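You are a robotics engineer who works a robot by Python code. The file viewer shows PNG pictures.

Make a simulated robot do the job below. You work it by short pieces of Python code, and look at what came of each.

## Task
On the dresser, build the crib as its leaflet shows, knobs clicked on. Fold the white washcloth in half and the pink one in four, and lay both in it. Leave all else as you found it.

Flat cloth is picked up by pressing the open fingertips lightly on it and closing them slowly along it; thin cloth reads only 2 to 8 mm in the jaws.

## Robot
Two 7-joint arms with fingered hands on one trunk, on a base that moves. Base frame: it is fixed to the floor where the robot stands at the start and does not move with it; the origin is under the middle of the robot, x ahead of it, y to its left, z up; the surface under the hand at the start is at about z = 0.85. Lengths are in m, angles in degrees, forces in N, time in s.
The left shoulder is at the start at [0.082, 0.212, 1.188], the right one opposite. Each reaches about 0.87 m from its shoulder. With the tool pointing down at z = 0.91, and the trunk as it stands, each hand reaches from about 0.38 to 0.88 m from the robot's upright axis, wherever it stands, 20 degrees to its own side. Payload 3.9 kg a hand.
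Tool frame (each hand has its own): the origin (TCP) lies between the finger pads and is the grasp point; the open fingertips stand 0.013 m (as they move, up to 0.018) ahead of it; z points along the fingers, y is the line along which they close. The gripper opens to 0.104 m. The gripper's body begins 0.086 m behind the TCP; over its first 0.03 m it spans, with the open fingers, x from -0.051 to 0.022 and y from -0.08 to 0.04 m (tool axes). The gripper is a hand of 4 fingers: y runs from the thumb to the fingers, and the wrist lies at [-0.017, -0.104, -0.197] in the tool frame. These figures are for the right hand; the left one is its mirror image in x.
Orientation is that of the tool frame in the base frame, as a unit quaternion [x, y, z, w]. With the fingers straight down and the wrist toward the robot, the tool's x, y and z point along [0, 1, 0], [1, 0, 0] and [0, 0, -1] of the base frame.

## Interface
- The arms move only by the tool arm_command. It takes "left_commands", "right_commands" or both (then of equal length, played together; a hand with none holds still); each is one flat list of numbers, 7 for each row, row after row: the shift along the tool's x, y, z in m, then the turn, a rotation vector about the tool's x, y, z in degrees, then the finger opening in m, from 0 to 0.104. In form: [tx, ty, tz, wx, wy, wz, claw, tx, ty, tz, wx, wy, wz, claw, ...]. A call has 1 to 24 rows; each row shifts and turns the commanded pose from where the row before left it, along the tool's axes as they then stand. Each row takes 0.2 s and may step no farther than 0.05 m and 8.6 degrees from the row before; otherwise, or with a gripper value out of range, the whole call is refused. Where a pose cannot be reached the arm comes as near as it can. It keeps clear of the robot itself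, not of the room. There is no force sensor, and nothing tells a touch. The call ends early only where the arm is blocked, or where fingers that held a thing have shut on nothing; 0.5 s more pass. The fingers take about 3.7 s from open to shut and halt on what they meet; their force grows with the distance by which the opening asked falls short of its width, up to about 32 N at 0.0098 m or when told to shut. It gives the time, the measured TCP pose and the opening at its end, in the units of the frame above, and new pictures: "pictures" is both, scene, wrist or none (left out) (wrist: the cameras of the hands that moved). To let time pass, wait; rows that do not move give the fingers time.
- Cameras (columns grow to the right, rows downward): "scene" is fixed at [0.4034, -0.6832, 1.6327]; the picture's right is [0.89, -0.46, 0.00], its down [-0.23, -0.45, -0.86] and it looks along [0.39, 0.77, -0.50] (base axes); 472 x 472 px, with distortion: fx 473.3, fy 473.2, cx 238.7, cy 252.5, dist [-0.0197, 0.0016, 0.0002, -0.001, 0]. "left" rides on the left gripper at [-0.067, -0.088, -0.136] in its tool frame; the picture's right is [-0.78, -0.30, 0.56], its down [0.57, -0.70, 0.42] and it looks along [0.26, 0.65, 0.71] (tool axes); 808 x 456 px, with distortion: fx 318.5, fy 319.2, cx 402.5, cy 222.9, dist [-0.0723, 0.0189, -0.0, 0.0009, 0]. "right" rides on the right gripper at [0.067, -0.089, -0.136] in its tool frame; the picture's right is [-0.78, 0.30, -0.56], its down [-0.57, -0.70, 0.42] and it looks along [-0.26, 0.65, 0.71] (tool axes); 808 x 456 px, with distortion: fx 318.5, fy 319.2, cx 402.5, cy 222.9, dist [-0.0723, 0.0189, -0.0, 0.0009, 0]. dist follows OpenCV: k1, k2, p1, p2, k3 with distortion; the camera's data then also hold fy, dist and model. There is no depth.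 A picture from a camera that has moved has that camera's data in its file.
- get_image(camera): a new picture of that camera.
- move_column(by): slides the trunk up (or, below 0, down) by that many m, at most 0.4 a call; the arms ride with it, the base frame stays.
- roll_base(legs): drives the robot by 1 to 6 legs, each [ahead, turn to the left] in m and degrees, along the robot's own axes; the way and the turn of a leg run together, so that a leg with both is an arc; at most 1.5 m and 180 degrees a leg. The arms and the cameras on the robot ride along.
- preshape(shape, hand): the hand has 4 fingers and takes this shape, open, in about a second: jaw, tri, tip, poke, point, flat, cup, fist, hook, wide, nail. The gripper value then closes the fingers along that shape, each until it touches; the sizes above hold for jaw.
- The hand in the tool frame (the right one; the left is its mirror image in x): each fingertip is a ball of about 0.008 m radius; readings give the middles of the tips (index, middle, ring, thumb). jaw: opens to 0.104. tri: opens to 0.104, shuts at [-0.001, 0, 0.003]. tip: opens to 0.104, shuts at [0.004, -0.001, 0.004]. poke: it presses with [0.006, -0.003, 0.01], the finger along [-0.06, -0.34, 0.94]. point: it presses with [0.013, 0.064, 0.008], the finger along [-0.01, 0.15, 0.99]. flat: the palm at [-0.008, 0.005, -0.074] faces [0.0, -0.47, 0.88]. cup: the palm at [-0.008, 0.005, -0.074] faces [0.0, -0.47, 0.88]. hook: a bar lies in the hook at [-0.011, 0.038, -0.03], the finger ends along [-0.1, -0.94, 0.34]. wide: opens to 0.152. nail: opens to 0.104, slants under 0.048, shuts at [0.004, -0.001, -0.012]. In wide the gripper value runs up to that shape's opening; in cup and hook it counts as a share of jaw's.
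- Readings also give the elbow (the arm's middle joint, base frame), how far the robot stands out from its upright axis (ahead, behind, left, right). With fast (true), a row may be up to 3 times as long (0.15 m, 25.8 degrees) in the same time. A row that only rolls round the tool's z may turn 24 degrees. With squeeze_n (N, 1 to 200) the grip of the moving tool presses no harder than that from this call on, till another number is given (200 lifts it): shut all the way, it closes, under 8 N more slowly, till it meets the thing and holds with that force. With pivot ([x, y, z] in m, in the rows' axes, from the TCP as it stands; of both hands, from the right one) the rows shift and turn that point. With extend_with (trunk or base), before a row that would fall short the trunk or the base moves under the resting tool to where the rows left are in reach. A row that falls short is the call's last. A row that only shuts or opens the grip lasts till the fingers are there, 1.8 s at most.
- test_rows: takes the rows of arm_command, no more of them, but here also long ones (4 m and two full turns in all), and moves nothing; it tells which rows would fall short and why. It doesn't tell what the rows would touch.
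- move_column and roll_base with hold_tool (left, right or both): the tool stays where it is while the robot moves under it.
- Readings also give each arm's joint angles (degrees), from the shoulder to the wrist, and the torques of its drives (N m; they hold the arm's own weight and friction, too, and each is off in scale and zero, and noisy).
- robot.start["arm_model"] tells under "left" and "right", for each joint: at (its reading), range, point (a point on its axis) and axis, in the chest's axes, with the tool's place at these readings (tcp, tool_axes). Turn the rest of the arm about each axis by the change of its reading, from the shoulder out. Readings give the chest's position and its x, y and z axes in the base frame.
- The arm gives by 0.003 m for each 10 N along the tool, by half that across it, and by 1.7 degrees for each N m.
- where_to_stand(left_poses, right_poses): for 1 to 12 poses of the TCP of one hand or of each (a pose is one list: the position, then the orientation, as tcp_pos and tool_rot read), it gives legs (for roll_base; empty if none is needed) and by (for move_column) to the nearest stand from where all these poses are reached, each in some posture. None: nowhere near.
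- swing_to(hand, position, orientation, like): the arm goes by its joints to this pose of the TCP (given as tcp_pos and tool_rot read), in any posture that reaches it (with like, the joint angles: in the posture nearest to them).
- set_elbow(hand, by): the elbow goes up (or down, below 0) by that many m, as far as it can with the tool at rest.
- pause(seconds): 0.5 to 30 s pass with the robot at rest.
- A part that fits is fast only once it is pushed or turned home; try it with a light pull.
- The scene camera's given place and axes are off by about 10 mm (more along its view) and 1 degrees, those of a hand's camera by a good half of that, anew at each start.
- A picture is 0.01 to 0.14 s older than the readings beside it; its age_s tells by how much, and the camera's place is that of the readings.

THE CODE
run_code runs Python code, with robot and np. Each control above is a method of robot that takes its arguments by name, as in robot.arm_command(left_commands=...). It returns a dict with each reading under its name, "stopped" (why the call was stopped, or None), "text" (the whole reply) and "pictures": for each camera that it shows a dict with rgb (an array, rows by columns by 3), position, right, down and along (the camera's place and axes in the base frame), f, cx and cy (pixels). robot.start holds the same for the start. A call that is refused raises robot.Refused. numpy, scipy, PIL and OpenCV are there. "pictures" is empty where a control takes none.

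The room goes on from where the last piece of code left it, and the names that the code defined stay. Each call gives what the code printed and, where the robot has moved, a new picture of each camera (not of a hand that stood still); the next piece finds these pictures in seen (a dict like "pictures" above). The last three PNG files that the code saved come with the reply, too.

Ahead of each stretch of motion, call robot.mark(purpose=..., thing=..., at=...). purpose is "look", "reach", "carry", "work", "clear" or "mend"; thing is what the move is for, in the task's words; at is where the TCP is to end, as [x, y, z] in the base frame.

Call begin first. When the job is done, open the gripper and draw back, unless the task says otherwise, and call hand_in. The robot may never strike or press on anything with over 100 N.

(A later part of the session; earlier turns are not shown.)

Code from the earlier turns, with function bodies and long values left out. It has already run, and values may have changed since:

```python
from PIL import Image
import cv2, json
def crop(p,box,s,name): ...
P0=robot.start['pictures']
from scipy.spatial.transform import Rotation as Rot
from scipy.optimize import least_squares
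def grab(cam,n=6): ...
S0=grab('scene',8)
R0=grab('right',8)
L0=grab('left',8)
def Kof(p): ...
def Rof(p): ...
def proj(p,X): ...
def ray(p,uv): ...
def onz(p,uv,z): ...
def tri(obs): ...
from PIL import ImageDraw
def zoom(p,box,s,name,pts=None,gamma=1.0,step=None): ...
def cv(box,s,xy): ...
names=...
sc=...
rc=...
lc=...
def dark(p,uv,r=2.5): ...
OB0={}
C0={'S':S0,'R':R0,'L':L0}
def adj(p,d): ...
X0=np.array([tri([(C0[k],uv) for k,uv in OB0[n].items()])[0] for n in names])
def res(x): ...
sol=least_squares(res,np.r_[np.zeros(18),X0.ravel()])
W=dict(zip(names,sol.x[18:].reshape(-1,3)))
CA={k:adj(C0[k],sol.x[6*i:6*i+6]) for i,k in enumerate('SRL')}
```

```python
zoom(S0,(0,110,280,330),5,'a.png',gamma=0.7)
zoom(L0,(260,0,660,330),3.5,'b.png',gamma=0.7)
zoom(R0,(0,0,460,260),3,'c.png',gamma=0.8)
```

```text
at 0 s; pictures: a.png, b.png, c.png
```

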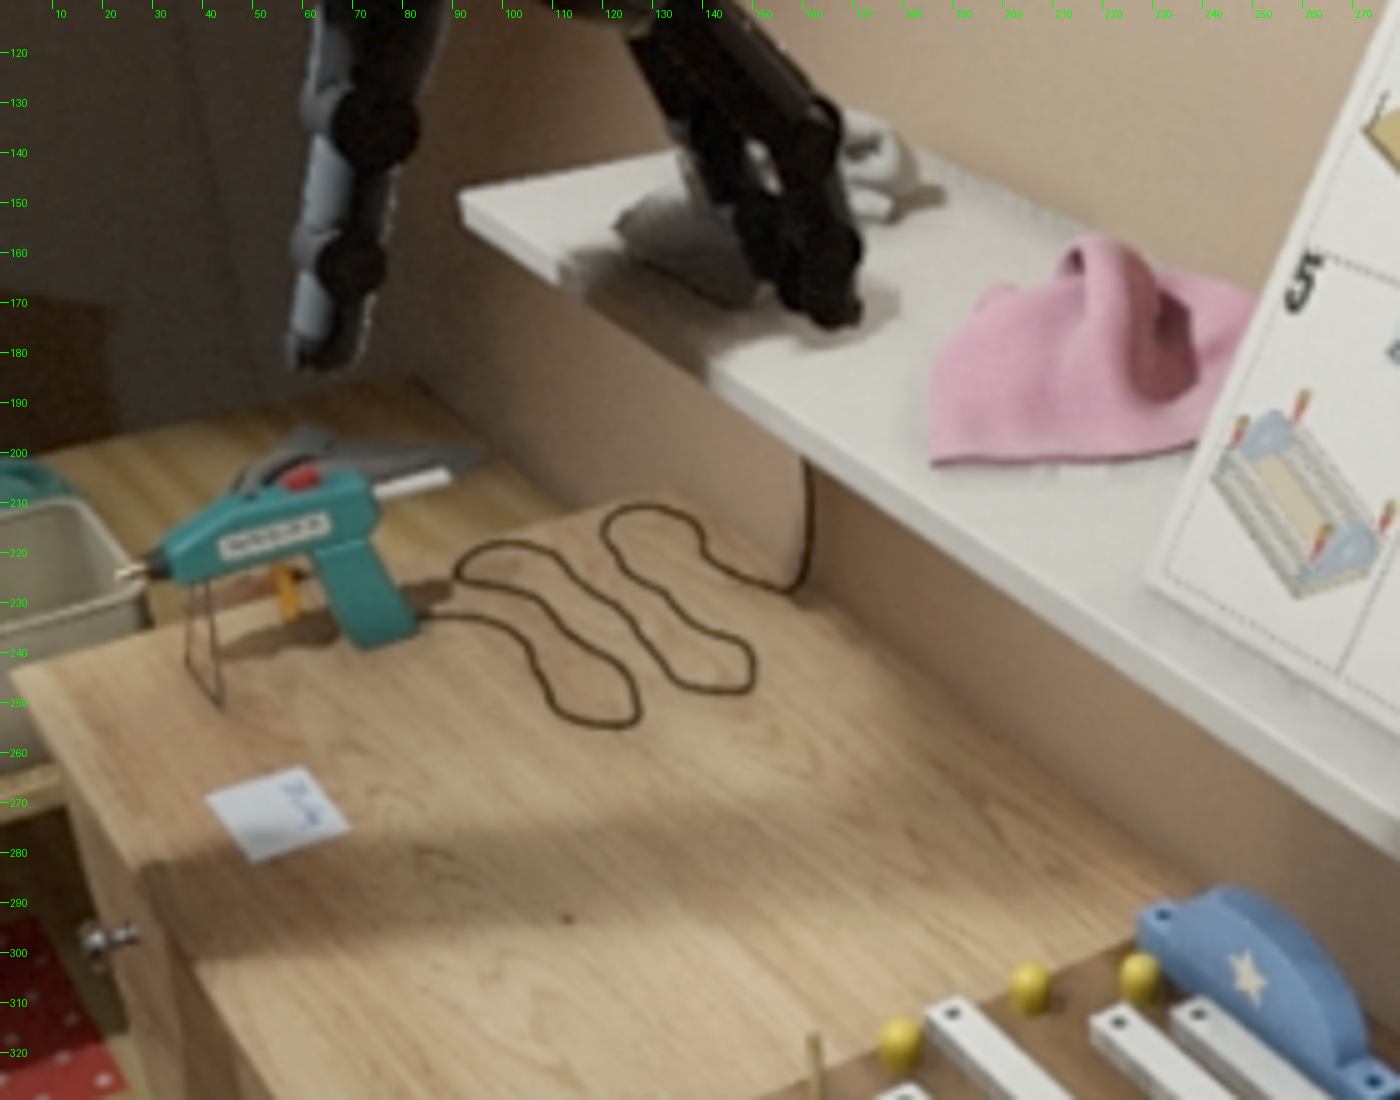

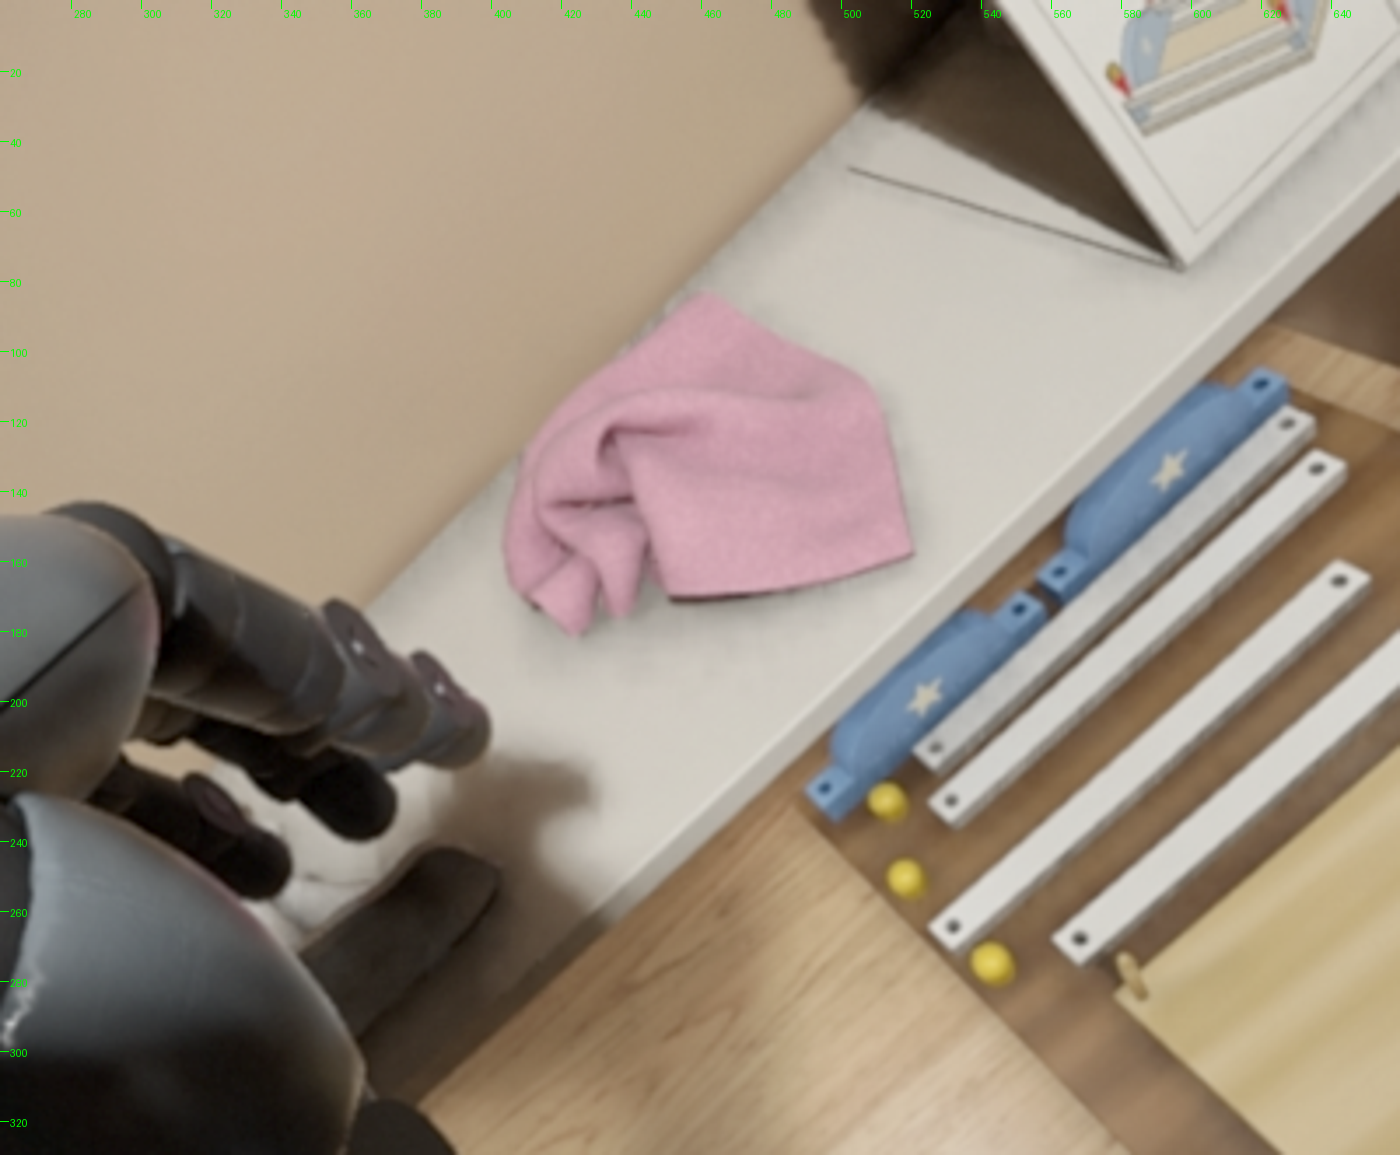

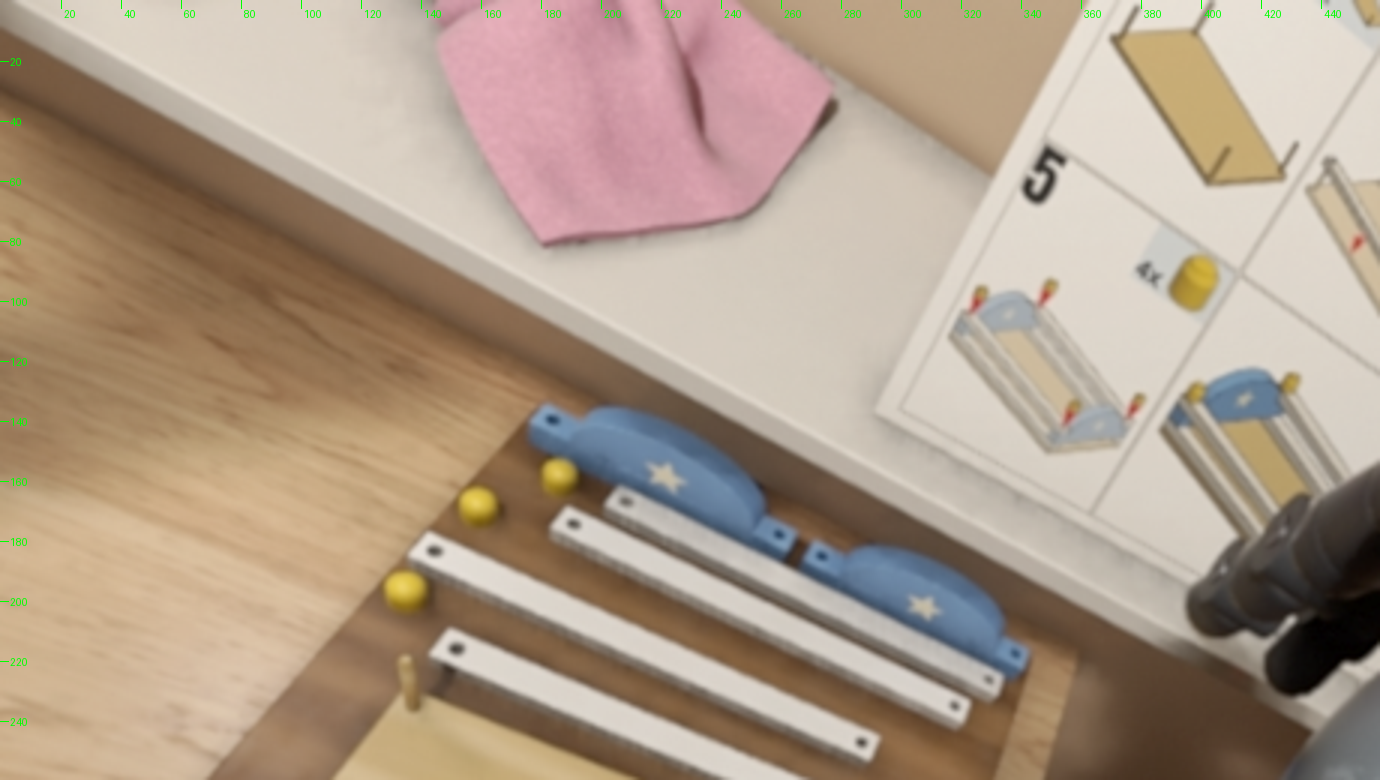

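```python
TH=np.radians(10.12); E1=np.array([np.cos(TH),np.sin(TH),0]); E2=np.array([-np.sin(TH),np.cos(TH),0]); EZ=np.array([0,0,1.])
RD=np.array([E1,E2,EZ])
def D(X): return np.array(X)@RD.T   # base->dresser
def B(X): return np.array(X,float)@RD
for n in names: print(n,D(W[n]).round(4))
X,e=tri([(CA['S'],cv((0,110),5,(932,463))),(CA['L'],cv((260,0),3.5,(914,553))),(CA['R'],cv((0,0),3,(543,243)))]); print('pink corner',D(X),e)
X,e=tri([(CA['S'],cv((0,110),5,(1147,587))),(CA['L'],cv((260,0),3.5,(1185,268))),(CA['R'],cv((0,0),3,(876,410)))]); print('leaflet corner',D(X),e)
zs=X[2]
for nm,k,uv in [('shelf L front top','S',cv((0,110),5,(461,196))),('shelf front top','S',cv((0,110),5,(1000,560))),('shelf front top','L',cv((260,0),3.5,(800,728))),('shelf front top','R',cv((0,0),3,(500,262))),('shelf back','L',cv((260,0),3.5,(760,205))),('shelf R front','S',(405,357))]:
    print(nm,D(onz(CA[k],uv,zs)).round(3))
def ortho(p,z,ur,vr,s,name=None,gamma=1,grid=0.05,pts=None):
    # u (dresser x) up, v (dresser y) left
    H=int((ur[1]-ur[0])*s); Wd=int((vr[1]-vr[0])*s)
    uu=ur[1]-(np.arange(H)+.5)/s; vv=vr[1]-(np.arange(Wd)+.5)/s
    U,V=np.meshgrid(uu,vv,indexing='ij'); X=B(np.stack([U.ravel(),V.ravel(),np.full(U.size,z)],1))
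    px=proj(p,X).astype(np.float32); c=(X-p['position'])@Rof(p).T
    bad=(c[:,2]<0.02)|(np.hypot(c[:,0],c[:,1])>2.0*c[:,2]); px[bad]=-10
    im=cv2.remap(p['rgb'],px[:,0].reshape(H,Wd),px[:,1].reshape(H,Wd),cv2.INTER_CUBIC)
    if gamma!=1: im=(255*(im/255.)**gamma).astype(np.uint8)
    if name is None: return im
    I=Image.fromarray(im); d=ImageDraw.Draw(I)
    if grid:
        for u in np.arange(np.ceil(ur[0]/grid)*grid,ur[1],grid):
            y=(ur[1]-u)*s; d.line([(0,y),(10,y)],fill=(0,255,0)); d.text((12,y-5),'%.3f'%u,fill=(0,255,0))
            for v in np.arange(np.ceil(vr[0]/grid)*grid,vr[1],grid):
                x=(vr[1]-v)*s; d.ellipse([x-1,y-1,x+1,y+1],fill=(0,255,0))
        for v in np.arange(np.ceil(vr[0]/grid)*grid,vr[1],grid):
            x=(vr[1]-v)*s; d.line([(x,0),(x,10)],fill=(0,255,0)); d.text((x+2,10),'%.3f'%v,fill=(0,255,0))
    if pts is not None:
        for q in pts:
            x=(vr[1]-q[1])*s; y=(ur[1]-q[0])*s
            d.line([(x-5,y),(x+5,y)],fill=(255,0,0)); d.line([(x,y-5),(x,y+5)],fill=(255,0,0))
    I.save(name); return I
ortho(CA['S'],0.851,(0.4,1.05),(-0.35,1.0),1100,'a.png',gamma=.7)
ortho(CA['R'],0.8708,(0.45,0.98),(-0.31,0.19),2200,'b.png')
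ortho(CA['L'],zs,(0.8,1.1),(-0.1,0.6),2000,'c.png')
```

```text
r1L [0.7167 0.0876 0.8708]
r1R [ 0.7168 -0.2224  0.8708]
r2L [0.7743 0.1348 0.8707]
r2R [ 0.7746 -0.175   0.8707]
r3L [0.8405 0.0771 0.8706]
r3R [ 0.8396 -0.2327  0.8707]
r4L [0.8779 0.0575 0.8708]
r4R [ 0.8777 -0.2524  0.8708]
bAL [0.9076 0.1295 0.8811]
bAR [ 0.9075 -0.049   0.8811]
bBL [ 0.9076 -0.0857  0.8811]
bBR [ 0.9077 -0.2643  0.881 ]
sA [0.8966 0.0401 0.8969]
sB [ 0.8972 -0.175   0.8964]
tFL [0.6708 0.0876 0.9346]
tNL [0.492  0.0879 0.9345]
tFR [ 0.6709 -0.2225  0.9347]
tNR [ 0.4915 -0.2228  0.9346]
fFL [0.6708 0.0876 0.8692]
fNL [0.4919 0.0879 0.8693]
fFR [ 0.6708 -0.2225  0.8692]
fNR [ 0.4914 -0.2229  0.8692]
k1 [0.7416 0.1339 0.8672]
k2 [0.8221 0.1343 0.8676]
k3 [0.8744 0.1056 0.868 ]
k4 [ 0.742  -0.2684  0.8667]
pink corner [0.74019849 0.0623125  1.22229995] [array([-0. ,  0.2]), array([-0.3, -0.7]), array([-0.7,  0.2])]
leaflet corner [ 0.75012075 -0.08133931  1.22129812] [array([ 0.4, -0.4]), array([-0.1, -0.5]), array([-0.9,  0.9])]
shelf L front top [0.718 0.529 1.221]
shelf front top [ 0.716 -0.029  1.221]
shelf front top [0.717 0.139 1.221]
shelf front top [0.722 0.068 1.221]
shelf back [ 0.969 -0.04   1.221]
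shelf R front [ 0.719 -0.506  1.221]
at 0 s; pictures: a.png, b.png, c.png
```

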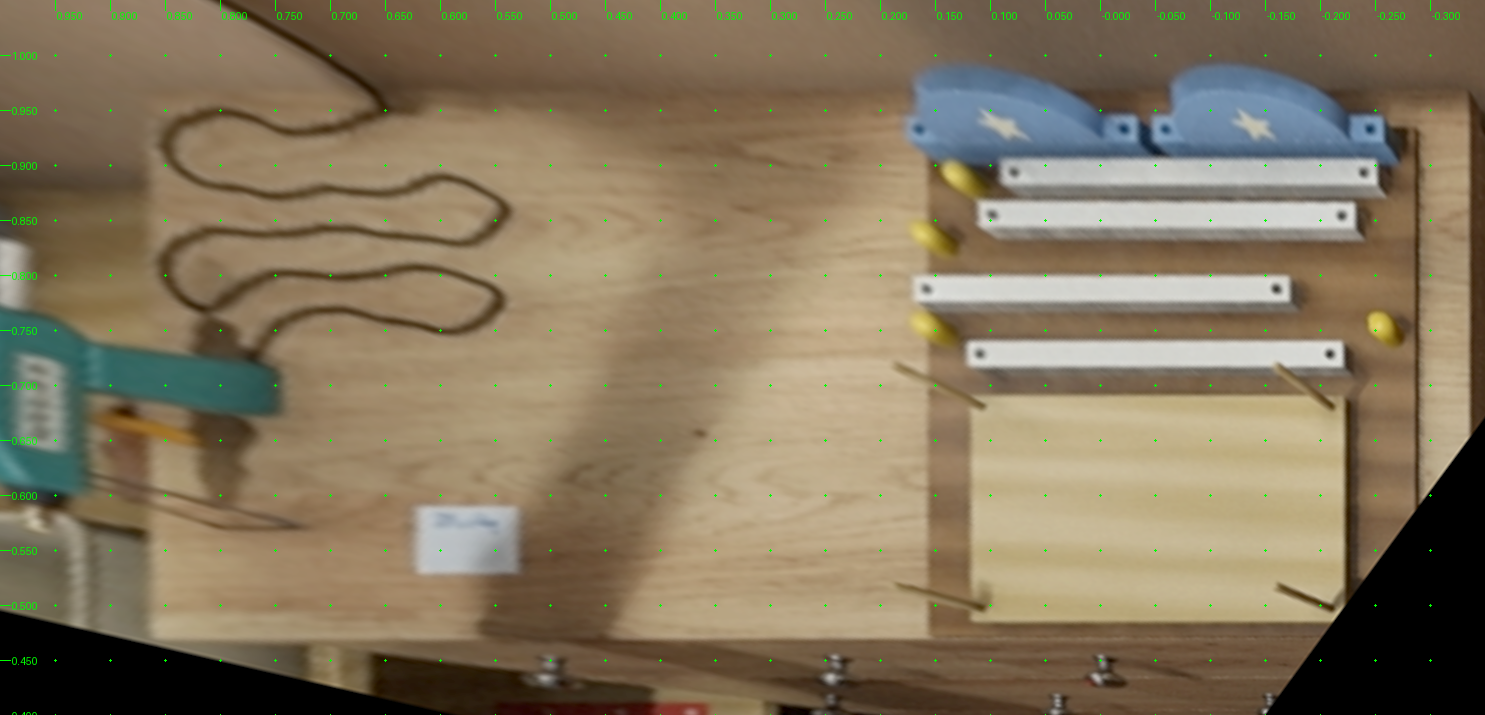

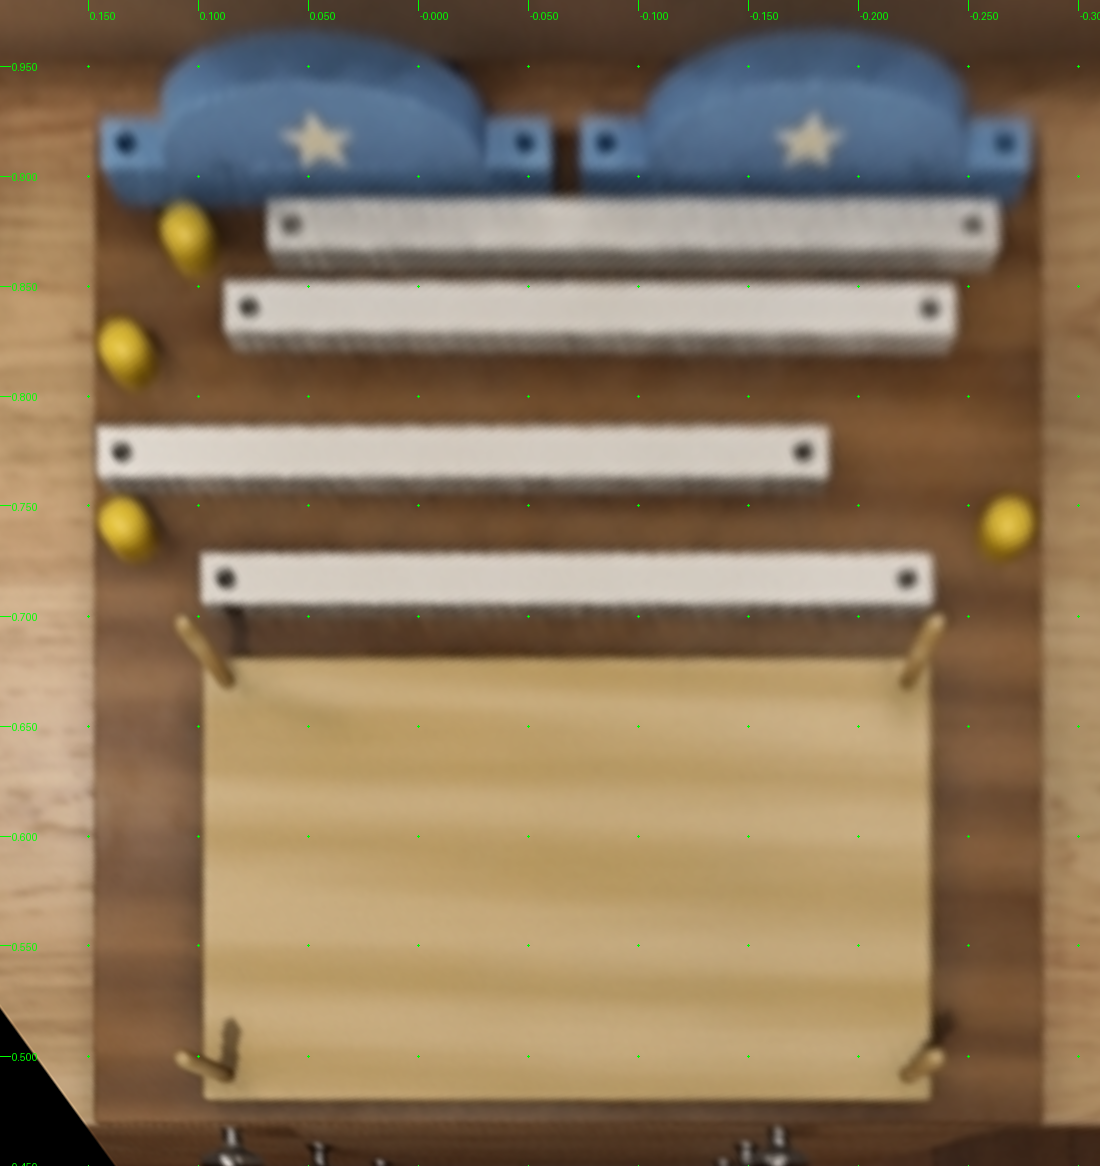

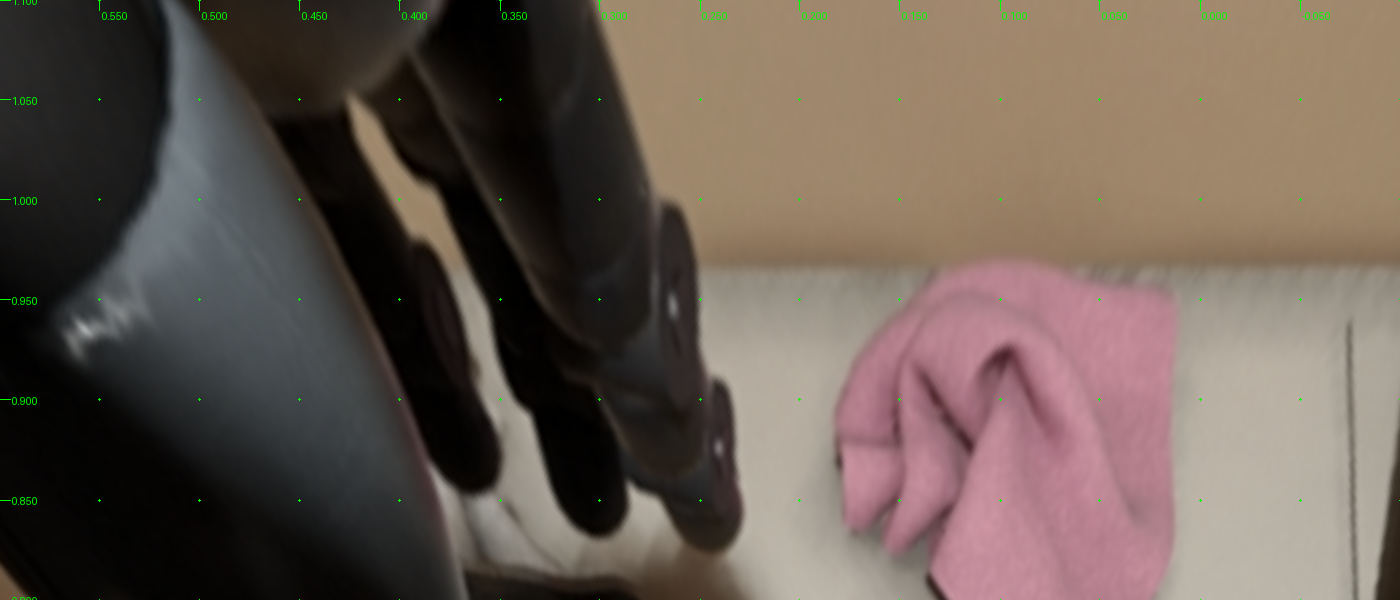

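```python
from scipy.spatial.transform import Slerp
ST={'r':robot.start}
def upd(r):
    if 'left_tcp_pos' in r: ST['r']=r
    return r
def pose(h,r=None):
    r=r or ST['r']; return np.array(r[h+'_tcp_pos'],float),Rot.from_quat(r[h+'_tool_rot'])
RDOWN=Rot.from_matrix(np.array([[0,1,0],[1,0,0],[0,0,-1.]]).T)
RDr=Rot.from_matrix(RD.T)
def ori(yaw=0,pitch=0,roll=0):
    # in dresser frame: yaw about z (left +), pitch>0 points the fingers toward tool +y (forward), roll about tool y
    return RDr*Rot.from_euler('z',yaw,degrees=True)*RDOWN*Rot.from_euler('x',-pitch,degrees=True)*Rot.from_euler('y',roll,degrees=True)
print(D(ori(0,20).apply([0,0,1])),D(ori(0,0,20).apply([0,0,1])))
def rows_from(p,R,seq):
    out=[]
    for (q,Q,w) in seq:
        out+=list(R.inv().apply(q-p))+list(np.degrees((R.inv()*Q).as_rotvec()))+[float(w)]; p,R=q,Q
    return [float(x) for x in out]
AM=robot.start['arm_model']
def fk(h,q,chest=None):
    m=AM[h]; T=np.eye(4); pts=[]
    for i in range(7):
        a=np.array(m['axis'][i]); a=a/np.linalg.norm(a); pt=np.array(m['point'][i])
        pts.append(T[:3,:3]@pt+T[:3,3])
        Rm=Rot.from_rotvec(a*np.radians(q[i]-m['at'][i])).as_matrix(); Ti=np.eye(4); Ti[:3,:3]=Rm; Ti[:3,3]=pt-Rm@pt; T=T@Ti
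    p=T[:3,:3]@np.array(m['tcp'])+T[:3,3]; Rm=T[:3,:3]@np.array(m['tool_axes']).T
    pts=np.array(pts)
    if chest is not None:
        cp,cA=chest; return cA.T@p+cp,Rot.from_matrix(cA.T@Rm),pts@cA+cp
    return p,Rot.from_matrix(Rm),pts
def chest(r=None):
    r=r or ST['r']; return np.array(r['chest position']),np.array(r['chest axes'])
for h in ('left','right'):
    p,R,pts=fk(h,ST['r'][h+'_joint angles'],chest()); print(p,R.as_quat(),pts.round(3), np.linalg.norm(np.diff(pts,axis=0),axis=1).round(3))
p,R=pose('right')
t=robot.test_rows(right_commands=rows_from(p,R,[(B([0.6,-0.067,1.0]),ori(),0.05),(B([0.717,-0.067,0.87]),ori(),0.05),(B([0.775,-0.02,0.87]),ori(),0.05),(B([0.9076,-0.175,0.91]),ori(),0.05)]))
print(t)
def PQ(X,R): return [float(x) for x in list(B(X))+list(R.as_quat())]
print(robot.where_to_stand(right_poses=[PQ([0.717,-0.067,0.87],ori()),PQ([0.9076,-0.175,0.91],ori()),PQ([0.492,-0.067,0.88],ori()),PQ([0.581,-0.2225,0.97],ori(90))],left_poses=[PQ([0.9076,0.04,0.91],ori()),PQ([0.581,0.0876,0.97],ori(-90)),PQ([0.492,-0.067,0.88],ori())]))
```

```text
[ 3.42020143e-01  3.33709888e-17 -9.39692621e-01] [-3.49907985e-17  3.42020143e-01 -9.39692621e-01]
[0.51937466 0.31070819 1.435925  ] [ 0.70561907  0.70858694  0.00185685 -0.00168375] [[0.07  0.154 1.152]
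 [0.082 0.212 1.188]
 [0.106 0.276 1.242]
 [0.179 0.405 1.383]
 [0.25  0.38  1.467]
 [0.415 0.326 1.633]
 [0.448 0.326 1.589]] [0.069 0.087 0.205 0.113 0.24  0.055]
[ 0.52671831 -0.08289188  1.4202928 ] [ 0.70410045  0.71009905 -0.00072892  0.0011662 ] [[ 0.07  -0.153  1.152]
 [ 0.084 -0.212  1.186]
 [ 0.13  -0.249  1.25 ]
 [ 0.247 -0.307  1.407]
 [ 0.317 -0.274  1.49 ]
 [ 0.422 -0.1    1.617]
 [ 0.455 -0.1    1.573]] [0.07  0.087 0.205 0.113 0.24  0.055]
{'stopped': None, 'text': 'right hand would fall short: row 3, 4 (row 3: joint 4 at its end (1 is at the shoulder); short by 0.026 m and 0.0 degrees; no clear posture reaches the last pose from here; it does with the base 0.2 m ahead and 0.0 to the left; with extend_with the robot looks for a place from which the rows are in reach)\nright fingertips at the last pose, as now bent (base frame): [[0.98, 0.009, 0.907], [0.985, -0.013, 0.906], [0.988, -0.037, 0.91], [0.865, -0.023, 0.909]]', 'right hand would fall short': 'row 3, 4 (row 3: joint 4 at its end (1 is at the shoulder); short by 0.026 m and 0.0 degrees; no clear posture reaches the last pose from here; it does with the base 0.2 m ahead and 0.0 to the left; with extend_with the robot looks for a place from which the rows are in reach)', 'right fingertips at the last pose, as now bent (base frame)': [[0.98, 0.009, 0.907], [0.985, -0.013, 0.906], [0.988, -0.037, 0.91], [0.865, -0.023, 0.909]], 'pictures': {}}
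{'stopped': None, 'text': 'legs: [[0.0, 26.6], [0.1677, 0.0], [0.0, -26.6]]\nby: -0.1', 'legs': [[0.0, 26.6], [0.1677, 0.0], [0.0, -26.6]], 'by': -0.1, 'pictures': {}}
at 0 s; pictures: scene
```

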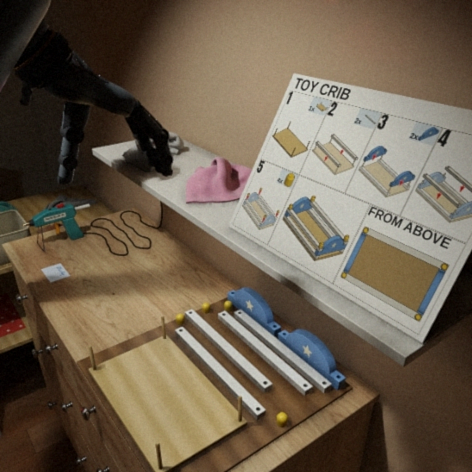

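```python
def ik(h,p,R,q0,ch,wq=0.002):
    lo,hi=np.array(AM[h]['range']).T
    def f(q):
        pp,RR,pts=fk(h,q,ch)
        return np.r_[(pp-p)*100,(RR*R.inv()).as_rotvec()*20,wq*(q-q0)*np.array([1,1,1,.1,.3,.3,.3])]
    s=least_squares(f,np.clip(q0,lo+1,hi-1),bounds=(lo,hi),max_nfev=80)
    return s.x,np.linalg.norm(s.fun[:6])
def chest_at(u,v,dz=0,yaw=0):
    return B([u,v,1.152+dz]),(Rot.from_euler('z',yaw,degrees=True).as_matrix().T@RD)
ch=chest_at(0.13,-0.011,-0.0)
for h,q0s in (('right',([30,20,0,90,-77,50,-148],[30,20,0,90,100,-50,30])),('left',([30,20,0,90,100,-50,30],[30,20,0,90,-77,50,-148]))):
    sg=1 if h=='right' else -1
    for X,yaw in (([0.717,-0.067,0.87],0),([0.878,-0.097,0.87],0),([0.492,-0.067,0.88],0),([0.492,-0.067,0.96],0),([0.9076,-0.175 if sg>0 else 0.04,0.91],0),([0.581,-0.2225 if sg>0 else 0.0876,0.97],90*sg)):
        for q0 in q0s:
            q,e=ik(h,B(X),ori(yaw),np.array(q0,float),ch); print(h,X,yaw,q.round(0),round(e,2),D(fk(h,q,ch)[2][3]).round(2))
```

```text
right [0.717, -0.067, 0.87] 0 [  33.   23.  -22.  102. -164.   89. -146.] 0.0 [ 0.39 -0.32  0.94]
right [0.717, -0.067, 0.87] 0 [ 26.   9. -31. 104.  -1. -91.  39.] 0.0 [ 0.36 -0.25  0.9 ]
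right [0.878, -0.097, 0.87] 0 [  53.   16.  -13.   58. -164.   70. -162.] 0.0 [ 0.47 -0.26  1.01]
right [0.878, -0.097, 0.87] 0 [ 50.   4. -17.  62.   5. -72.  29.] 0.0 [ 0.45 -0.21  0.99]
right [0.492, -0.067, 0.88] 0 [  21.   40.  -36.  144. -162.  106. -121.] 0.0 [ 0.33 -0.4   0.94]
right [0.492, -0.067, 0.88] 0 [   6.   26.  -57.  144.  -15. -107.   57.] 0.0 [ 0.25 -0.34  0.88]
right [0.492, -0.067, 0.96] 0 [  41.   44.  -34.  144. -141.  115. -110.] 0.0 [ 0.41 -0.4   1.02]
right [0.492, -0.067, 0.96] 0 [  -1.  -10.  -51.  142.  -38. -115.   22.] 0.0 [ 0.21 -0.16  0.87]
right [0.9076, -0.175, 0.91] 0 [  58.   21.   -6.   51. -159.   70. -172.] 0.0 [ 0.48 -0.29  1.04]
right [0.9076, -0.175, 0.91] 0 [ 55.  12. -13.  58.  13. -73.  21.] 0.0 [ 0.47 -0.24  1.02]
right [0.581, -0.2225, 0.97] 90 [ 136.   81. -147.  132. -112.   16. -172.] 13.79 [ 0.33 -0.44  1.34]
right [0.581, -0.2225, 0.97] 90 [  21.   34.    7.  124.   86. -115.  -39.] 0.0 [ 0.33 -0.39  0.94]
left [0.717, -0.067, 0.87] 0 [ 34.  -3. -38.  90.  -8. -91.  47.] 0.0 [0.38 0.16 0.92]
left [0.717, -0.067, 0.87] 0 [  48.   16.  -37.   89. -164.   89. -131.] 0.0 [0.45 0.24 0.98]
left [0.878, -0.097, 0.87] 0 [ 73. -14. -20.  23.   0. -60.  44.] 0.0 [0.46 0.07 1.08]
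left [0.878, -0.097, 0.87] 0 [  79.   -2.  -23.   18. -164.   57. -147.] 0.0 [0.49 0.11 1.11]
left [0.492, -0.067, 0.88] 0 [  20.   10.  -68.  128.  -15. -114.   67.] 0.0 [0.31 0.23 0.88]
left [0.492, -0.067, 0.88] 0 [  43.   23.  -55.  128. -164.  113. -106.] 0.0 [0.42 0.28 0.97]
left [0.492, -0.067, 0.96] 0 [  67.   31.  -74.  141.   39. -115.  110.] 0.0 [0.49 0.28 1.08]
left [0.492, -0.067, 0.96] 0 [  66.   28.  -55.  127. -138.  115.  -91.] 0.0 [0.49 0.27 1.08]
left [0.9076, 0.04, 0.91] 0 [ 63.   2. -17.  47.   6. -70.  30.] 0.0 [0.48 0.16 1.04]
left [0.9076, 0.04, 0.91] 0 [  66.   12.  -13.   42. -164.   68. -161.] 0.0 [0.49 0.2  1.07]
left [0.581, 0.0876, 0.97] -90 [  27.   25.   -8.  127.   75. -111.  -28.] 0.0 [0.36 0.32 0.93]
left [0.581, 0.0876, 0.97] -90 [ 143.   52. -147.  113. -164.  -37.  -94.] 0.97 [0.38 0.29 1.41]
at 0 s; pictures: none, as the robot has not moved
```

```python
def mark(purpose,thing,at): robot.mark(purpose=purpose,thing=thing,at=[round(float(x),4) for x in B(at)])
def show(r=None):
    r=r or ST['r']
    for h in ('left','right'):
        p,R=pose(h,r); rel=RDr.inv()*R*RDOWN.inv()
        print(h,D(p).round(4),'ypr',rel.as_euler('ZYX',degrees=True).round(2),'w',r[h+'_gripper_width'],'q',r[h+'_joint angles'],'elb',D(r[h+'_elbow']).round(3))
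    b=r['robot x, y, heading']; print('t',r['time'],'base',D([b[0],b[1],0])[:2].round(3),round(b[2]-10.12,2),'chest',D(r['chest position']).round(3),'stopped',r['stopped'])
mark('reach','crib rail',[0.7167,-0.0674,0.873])
r=upd(robot.roll_base(legs=[[0.12,10.2]])); print(r['text']); show()
```

```text
time: 1.9
left_tcp_pos: [0.577, 0.4071, 1.436]
left_tool_rot: [0.641, 0.768, 0.001, -0.001]
left_gripper_width: 0.1038
left_shape: jaw
left_fingertips: [[-0.0116, 0.0591, 0.0035], [0.0113, 0.0602, 0.0042], [0.0351, 0.0606, 0.0001], [0.0003, -0.0599, 0.0009]]
left_joint angles: [144.0, 79.3, -93.3, 76.9, 107.8, -98.3, 28.0]
left_joint torques: [15.5, -5.95, 8.06, -1.75, -0.85, 0.84, -0.06]
left_elbow: [0.2262, 0.4399, 1.383]
right_tcp_pos: [0.653, 0.0214, 1.4194]
right_tool_rot: [0.639, 0.769, -0.001, 0.001]
right_gripper_width: 0.1038
right_shape: jaw
right_fingertips: [[0.012, 0.0587, 0.0027], [-0.0114, 0.0597, 0.004], [-0.0356, 0.0598, 0.0002], [-0.0001, -0.0603, 0.0014]]
right_joint angles: [137.5, 55.4, -83.7, 57.0, -77.2, 99.2, -148.1]
right_joint torques: [14.42, 2.62, 5.66, -3.01, 0.24, -0.5, 0.14]
right_elbow: [0.418, -0.2481, 1.4069]
trunk travel left (down, up): [-0.605, 0.335]
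robot x, y, heading: [0.1228, 0.0078, 10.4]
stands out: [0.6, 0.24, 0.48, 0.38]
chest position: [0.1201, 0.0106, 1.1521]
chest axes: [[0.9846, 0.1749, 0.0003], [-0.1749, 0.9846, -0.0001], [-0.0004, 0.0001, 1.0]]
left [0.6396 0.2994 1.436 ] ypr [ 0.18 -0.01  0.16] w 0.1038 q [144.0, 79.3, -93.3, 76.9, 107.8, -98.3, 28.0] elb [0.3   0.393 1.383]
right [ 0.6466 -0.0937  1.4194] ypr [ 0.43  0.01 -0.16] w 0.1038 q [137.5, 55.4, -83.7, 57.0, -77.2, 99.2, -148.1] elb [ 0.368 -0.318  1.407]
t 1.9 base [ 0.122 -0.014] 0.28 chest [ 0.12  -0.011  1.152] stopped None
at 2 s; pictures: scene, right, left
```

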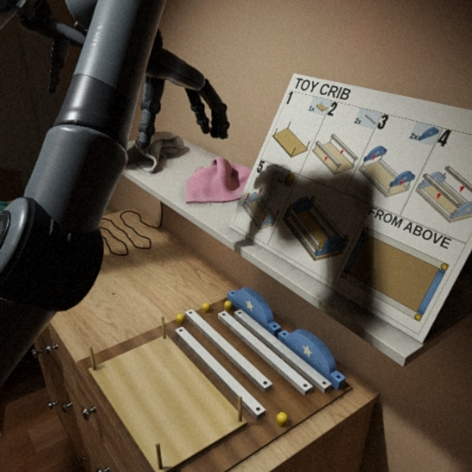

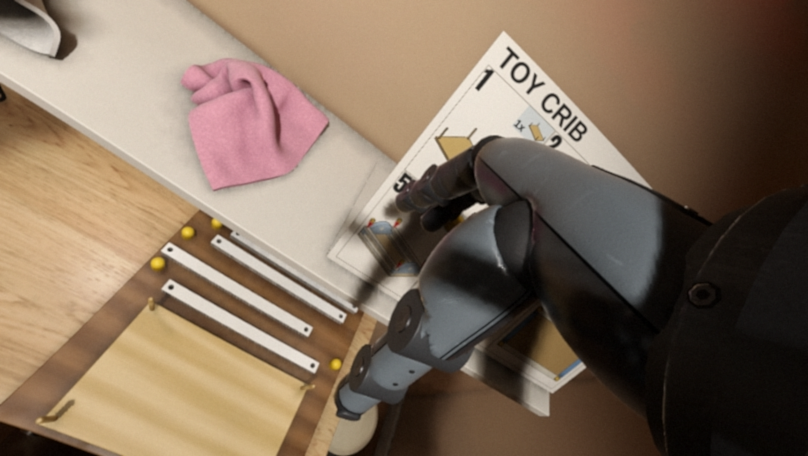

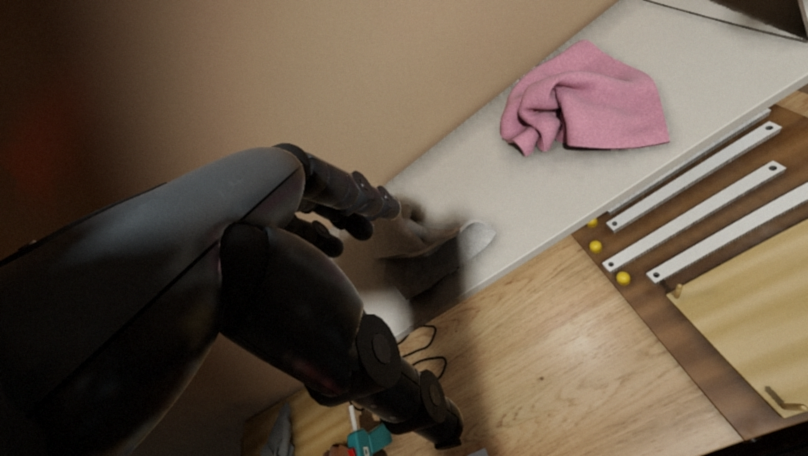

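```python
S1=grab('scene',6); R1=grab('right',6); L1=grab('left',6); RD1=ST['r']
for h,c in (('right',R1),('left',L1)):
    p,R=pose(h); pf,Rf,_=fk(h,ST['r'][h+'_joint angles'],chest())
    print(h,'cam in tool',R.inv().apply(c['position']-p).round(4),R.inv().apply(Rof(c)).round(4))
    p0,R0_=pose(h,robot.start); c0=robot.start['pictures'][h]
    print(h,'cam in tool0',R0_.inv().apply(c0['position']-p0).round(4),R0_.inv().apply(Rof(c0)).round(4))
    print('fk diff',(pf-p).round(4),np.degrees((Rf*R.inv()).as_rotvec()).round(2))
ch=chest()
q_now=np.array(ST['r']['right_joint angles'])
HANDPTS=np.array([[0.012,0.067,0.005],[-0.043,0.067,0.005],[0,-0.068,0.005],[0.025,0.075,-0.05],[-0.051,0.075,-0.05],[0.067,-0.089,-0.136]])
def simswing(h,qa,qb,ch,n=11):
    for t in np.linspace(0,1,n):
        p,R,pts=fk(h,qa+(qb-qa)*t,ch); hp=D(R.apply(HANDPTS*([1,1,1] if h=='right' else [-1,1,1]))+p)
        print(round(t,1),D(p).round(3),'maxu',hp[:,0].max().round(3),'minz',hp[:,2].min().round(3),'wrist',D(pts[5]).round(2),'elb',D(pts[3]).round(2))
for X in ([0.6,-0.067,1.03],[0.55,-0.1,1.03]):
    q,e=ik('right',B(X),ori(),np.array([40,30,-30,120,-20,-100,45.]),ch); print(q.round(0),e)
    simswing('right',q_now,q,ch)
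p,R=pose('right')
print(robot.test_rows(right_commands=rows_from(p,R,[(B([0.58,-0.08,1.3]),ori(),0.05),(B([0.58,-0.067,1.1]),ori(),0.05),(B([0.717,-0.067,0.95]),ori(),0.05),(B([0.717,-0.067,0.87]),ori(),0.05),(B([0.775,-0.02,0.87]),ori(),0.05),(B([0.492,-0.067,0.96]),ori(),0.05),(B([0.492,-0.067,0.88]),ori(),0.05),(B([0.9076,-0.175,0.91]),ori(),0.05),(B([0.581,-0.2225,0.97]),ori(90),0.05)]))['text'])
```

```text
right cam in tool [ 0.0664 -0.0883 -0.137 ] [[-0.775   0.2969 -0.5579]
 [-0.5736 -0.7012  0.4236]
 [-0.2654  0.6482  0.7137]]
right cam in tool0 [ 0.0665 -0.088  -0.137 ] [[-0.7753  0.2967 -0.5576]
 [-0.5732 -0.7013  0.4238]
 [-0.2653  0.6482  0.7138]]
fk diff [ 0.0003 -0.0006  0.0004] [ 0.    0.02 -0.02]
left cam in tool [-0.0666 -0.0889 -0.1369] [[-0.7755 -0.2966  0.5574]
 [ 0.5728 -0.7018  0.4235]
 [ 0.2656  0.6477  0.7141]]
left cam in tool0 [-0.0665 -0.0887 -0.137 ] [[-0.777  -0.2957  0.5557]
 [ 0.5712 -0.7022  0.4251]
 [ 0.2645  0.6477  0.7145]]
fk diff [-0.0007  0.0003  0.0008] [ 0.06 -0.02  0.04]
[  48.   37.  -40.  135.   36. -115.   71.] 0.0006271496869490164
0.0 [ 0.647 -0.094  1.42 ] maxu 0.722 minz 1.415 wrist [ 0.54 -0.11  1.62] elb [ 0.37 -0.32  1.41]
0.1 [0.663 0.03  1.39 ] maxu 0.741 minz 1.364 wrist [ 0.57 -0.08  1.56] elb [ 0.4  -0.32  1.38]
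0.2 [0.645 0.129 1.394] maxu 0.73 minz 1.34 wrist [ 0.58 -0.05  1.5 ] elb [ 0.42 -0.32  1.35]
0.3 [0.628 0.179 1.427] maxu 0.714 minz 1.34 wrist [ 0.58 -0.04  1.45] elb [ 0.45 -0.32  1.31]
0.4 [0.641 0.178 1.459] maxu 0.699 minz 1.357 wrist [ 0.58 -0.03  1.41] elb [ 0.46 -0.33  1.28]
0.5 [0.684 0.142 1.457] maxu 0.703 minz 1.369 wrist [ 0.57 -0.03  1.37] elb [ 0.47 -0.33  1.23]
0.6 [0.732 0.094 1.402] maxu 0.741 minz 1.286 wrist [ 0.56 -0.03  1.33] elb [ 0.48 -0.34  1.19]
0.7 [0.754 0.048 1.307] maxu 0.767 minz 1.222 wrist [ 0.55 -0.04  1.3 ] elb [ 0.48 -0.34  1.15]
0.8 [0.735 0.01  1.197] maxu 0.788 minz 1.159 wrist [ 0.53 -0.05  1.27] elb [ 0.47 -0.35  1.1 ]
0.9 [ 0.678 -0.026  1.1  ] maxu 0.752 minz 1.072 wrist [ 0.52 -0.07  1.25] elb [ 0.45 -0.36  1.06]
1.0 [ 0.6   -0.067  1.03 ] maxu 0.675 minz 1.025 wrist [ 0.5  -0.08  1.23] elb [ 0.43 -0.36  1.02]
[  47.   47.  -37.  144.   46. -115.   76.] 1.6698219268956074
0.0 [ 0.647 -0.094  1.42 ] maxu 0.722 minz 1.415 wrist [ 0.54 -0.11  1.62] elb [ 0.37 -0.32  1.41]
0.1 [0.658 0.028 1.392] maxu 0.736 minz 1.365 wrist [ 0.56 -0.08  1.56] elb [ 0.4  -0.32  1.38]
0.2 [0.635 0.122 1.402] maxu 0.722 minz 1.346 wrist [ 0.57 -0.06  1.51] elb [ 0.42 -0.33  1.35]
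0.3 [0.617 0.164 1.44 ] maxu 0.702 minz 1.349 wrist [ 0.57 -0.05  1.46] elb [ 0.44 -0.34  1.31]
0.4 [0.633 0.156 1.473] maxu 0.686 minz 1.372 wrist [ 0.57 -0.05  1.42] elb [ 0.46 -0.35  1.28]
0.5 [0.678 0.116 1.465] maxu 0.692 minz 1.379 wrist [ 0.56 -0.05  1.38] elb [ 0.46 -0.35  1.24]
0.6 [0.723 0.068 1.404] maxu 0.736 minz 1.29 wrist [ 0.55 -0.06  1.34] elb [ 0.47 -0.36  1.2 ]
0.7 [0.739 0.025 1.303] maxu 0.756 minz 1.23 wrist [ 0.54 -0.07  1.31] elb [ 0.46 -0.37  1.16]
0.8 [ 0.711 -0.012  1.192] maxu 0.768 minz 1.154 wrist [ 0.52 -0.08  1.28] elb [ 0.45 -0.38  1.12]
0.9 [ 0.647 -0.05   1.097] maxu 0.722 minz 1.072 wrist [ 0.5  -0.1   1.25] elb [ 0.43 -0.39  1.08]
1.0 [ 0.563 -0.096  1.03 ] maxu 0.64 minz 1.022 wrist [ 0.47 -0.11  1.23] elb [ 0.41 -0.4   1.04]
right hand would fall short: row 9 (row 9: joint 7 at its end (1 is at the shoulder); short by 0.263 m and 71.0 degrees; another posture of the arm reaches the last pose; with extend_with the robot looks for a place from which the rows are in reach)
right fingertips at the last pose, as now bent (base frame): [[0.589, -0.061, 0.967], [0.612, -0.056, 0.966], [0.635, -0.052, 0.97], [0.622, -0.176, 0.969]]
at 2 s; pictures: scene
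```

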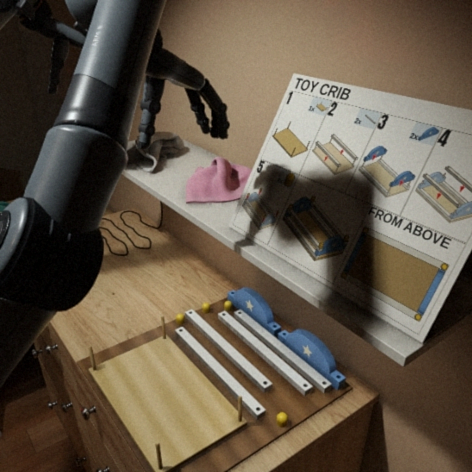

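```python
def swingstats(h,qa,qb,ch,n=25):
    P=[];clear=9;lo=9
    for t in np.linspace(0,1,n):
        p,R,pts=fk(h,qa+(qb-qa)*t,ch); hp=D(R.apply(HANDPTS*([1,1,1] if h=='right' else [-1,1,1]))+p); P.append(D(p))
        du=np.clip(0.718-hp[:,0],0,None); dz=np.clip(np.maximum(hp[:,2]-1.29,1.2-hp[:,2]),0,None)
        clear=min(clear,np.hypot(du,dz).min())
    P=np.array(P); a,b=P[0],P[-1]; t=np.clip((P-a)@(b-a)/((b-a)@(b-a)),0,1); dev=np.linalg.norm(P-a-np.outer(t,b-a),axis=1).max()
    return clear,dev,min(a[2],b[2])-P[:,2].min(),P
rng=np.random.default_rng(0); best=[]
for i in range(2500):
    qb=np.array([rng.uniform(35,95),rng.uniform(25,70),rng.uniform(-75,-30),rng.uniform(105,138),rng.uniform(-20,60),rng.uniform(-100,-35),rng.uniform(20,80)])
    p,R,pts=fk('right',qb,ch); X=D(p)
    if X[0]<0.5 or X[0]>0.64 or X[2]>1.3 or X[2]<1.02: continue
    c,dev,sink,P=swingstats('right',q_now,qb,ch,13)
    ang=np.degrees((R*ori().inv()).magnitude())
    if c>0.05 and dev<0.19 and sink<0.03: best.append((np.linalg.norm(X-[0.62,-0.067,1.0])+ang/300,qb.round(0),X.round(2),round(c,3),round(dev,3),round(ang)))
best.sort(key=lambda x:x[0])
for b in best[:10]: print(b)
```

```text
(np.float64(0.5275114238698008), array([ 55.,  51., -38., 137.,  49., -37.,  79.]), array([0.55, 0.1 , 1.22]), np.float64(0.054), np.float64(0.184), 72)
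(np.float64(0.55924166270694), array([ 83.,  46., -63., 132.,  16., -58.,  67.]), array([0.58, 0.15, 1.23]), np.float64(0.058), np.float64(0.187), 72)
(np.float64(0.5742569568818858), array([ 73.,  67., -52., 135.,  21., -36.,  48.]), array([0.63, 0.05, 1.27]), np.float64(0.058), np.float64(0.18), 85)
(np.float64(0.6036637155022109), array([ 81.,  53., -60., 129.,  19., -35.,  67.]), array([0.59, 0.15, 1.25]), np.float64(0.055), np.float64(0.148), 82)
(np.float64(0.6159570871897699), array([ 91.,  49., -62., 129.,  19., -55.,  71.]), array([0.58, 0.16, 1.29]), np.float64(0.074), np.float64(0.176), 75)
(np.float64(0.6317450680418548), array([ 90.,  26., -70., 129.,   4., -80.,  59.]), array([0.52, 0.21, 1.22]), np.float64(0.051), np.float64(0.189), 80)
(np.float64(0.637806358303272), array([ 71.,  45., -44., 130.,  43., -35.,  70.]), array([0.54, 0.16, 1.28]), np.float64(0.064), np.float64(0.16), 80)
(np.float64(0.6564252355744813), array([ 90.,  29., -60., 124.,  26., -61.,  62.]), array([0.52, 0.24, 1.24]), np.float64(0.068), np.float64(0.19), 76)
(np.float64(0.65740581484271), array([ 84.,  43., -54., 132.,  34., -46.,  65.]), array([0.5 , 0.19, 1.27]), np.float64(0.069), np.float64(0.173), 80)
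(np.float64(0.6593773872583719), array([ 79.,  37., -53., 131.,  36., -46.,  53.]), array([0.5 , 0.21, 1.24]), np.float64(0.061), np.float64(0.18), 84)
at 2 s; pictures: none, as the robot has not moved
```

```python
qb=np.array([80,50,-60,134,20,-48,66.])
c,dev,sink,P=swingstats('right',q_now,qb,ch); print(c,dev,sink,P[-1])
p,R,pts=fk('right',qb,ch)
assert c>0.05 and dev<0.19
mark('reach','crib rail',[0.7167,-0.0674,0.873])
r=upd(robot.swing_to(hand='right',position=[float(x) for x in p],orientation=[float(x) for x in R.as_quat()],like=[float(x) for x in qb])); show(); print(r['text'][:300])
```

```text
0.05103166636449469 0.1756206494380909 0.0 [0.56768041 0.14657762 1.22790455]
left [0.6399 0.2993 1.4358] ypr [ 0.18 -0.03  0.32] w 0.1038 q [144.0, 79.4, -93.4, 77.1, 107.8, -98.2, 28.1] elb [0.299 0.394 1.383]
right [0.5678 0.1463 1.2281] ypr [ 67.04 -47.35 -16.63] w 0.1038 q [97.5, 59.6, -77.0, 133.5, 12.6, -39.2, 86.3] elb [ 0.441 -0.381  1.261]
t 6.6 base [ 0.122 -0.014] 0.28 chest [ 0.12  -0.011  1.153] stopped None
time: 6.6
left_tcp_pos: [0.5773, 0.4071, 1.4358]
left_tool_rot: [0.641, 0.768, 0.002, -0.002]
left_gripper_width: 0.1038
left_shape: jaw
left_fingertips: [[-0.0116, 0.0591, 0.0035], [0.0113, 0.0602, 0.0042], [0.0351, 0.0606, 0.0001], [0.0003, -0.0599, 0.0009]]
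left_joint angles: [144.0, 79.4, -93.4,
at 7 s; pictures: scene, right
```

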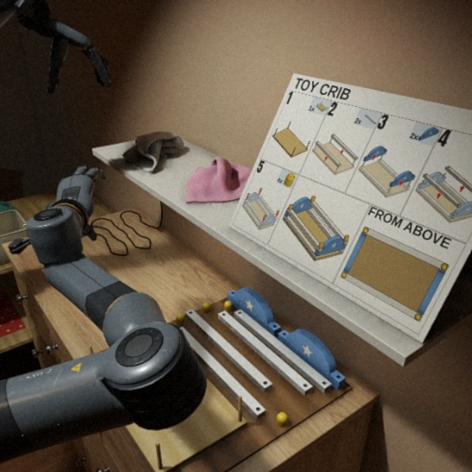

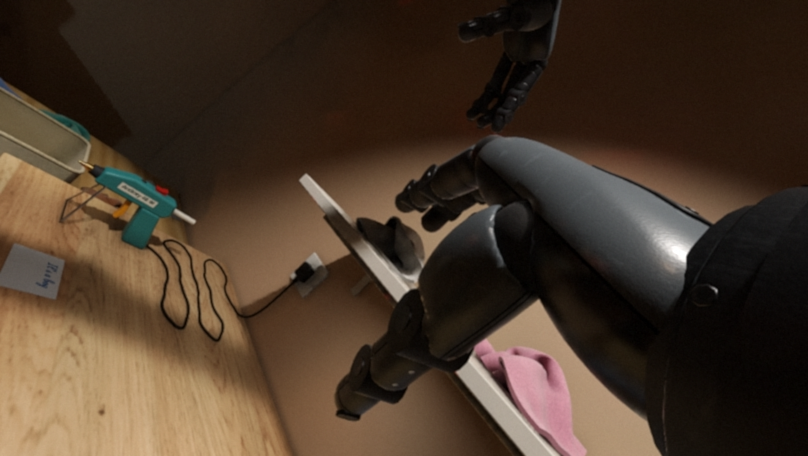

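```python
R2=grab('right',6); S2=grab('scene',6); RD2=ST['r']
ortho(R2,0.851,(0.48,0.66),(0.48,0.68),4000,'a.png',gamma=.7,grid=0)
zoom(R2,(0,140,440,360),3,'b.png',gamma=.6)
def path(h,wps,ds=0.045,da=8.0,start=None,w0=None,ease=True):
    """wps: list of (X_dresser,R,w). Smooth path through them -> list of (p,R,w)"""
    p,R=start or CMD[h]; w0=CW[h] if w0 is None else w0
    Ps=[p]+[B(x[0]) for x in wps]; Rs=[R]+[x[1] for x in wps]; Ws=[w0]+[x[2] for x in wps]
    L=[max(np.linalg.norm(Ps[i+1]-Ps[i])/ds,np.degrees((Rs[i].inv()*Rs[i+1]).magnitude())/da,1e-3) for i in range(len(wps))]
    s=np.r_[0,np.cumsum(L)]; sl=Slerp(s,Rot.concatenate(Rs))
    from scipy.interpolate import PchipInterpolator
    f=PchipInterpolator(s,np.array(Ps)) if len(wps)>1 else (lambda t:Ps[0]+(Ps[1]-Ps[0])*t/s[-1])
    n=max(1,int(np.ceil(s[-1])))
    while True:
        ts=np.linspace(0,s[-1],n+1); seq=[(np.array(f(t)),sl(min(t,s[-1])),float(np.interp(t,s,Ws))) for t in ts]
        if all(np.linalg.norm(seq[i+1][0]-seq[i][0])<=min(0.0495,ds*1.25) and np.degrees((seq[i][1].inv()*seq[i+1][1]).magnitude())<8.55 for i in range(n)): break
        n+=1
    return seq[1:]
CMD={'right':(p,R),'left':pose('left')}; CW={'left':0.104,'right':0.104}
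def clearance(h,seq):
    c=9
    for p,R,w in seq:
        hp=D(R.apply(HANDPTS*([1,1,1] if h=='right' else [-1,1,1]))+p); wr=D(R.apply([-0.017 if h=='right' else 0.017,-0.104,-0.197])+p)
        for X,rad in [(x,0.0) for x in hp]+[(wr,0.055)]:
            c=min(c,np.hypot(max(0.718-X[0],0),max(X[2]-1.221,1.2-X[2],0))-rad)
    return round(c,3)
def test(h,seq):
    out=robot.test_rows(**{h+'_commands':rows_from(*CMD[h],seq)}); return out['text'].split('\n')[0]
seq=path('right',[([0.6,0.03,1.08],ori(25,25,15),0.08),([0.7167,-0.0674,0.945],ori(),0.05)])
print(len(seq),clearance('right',seq),test('right',seq))
```

```text
11 0.065 every row is in reach
at 7 s; pictures: scene, a.png, b.png
```

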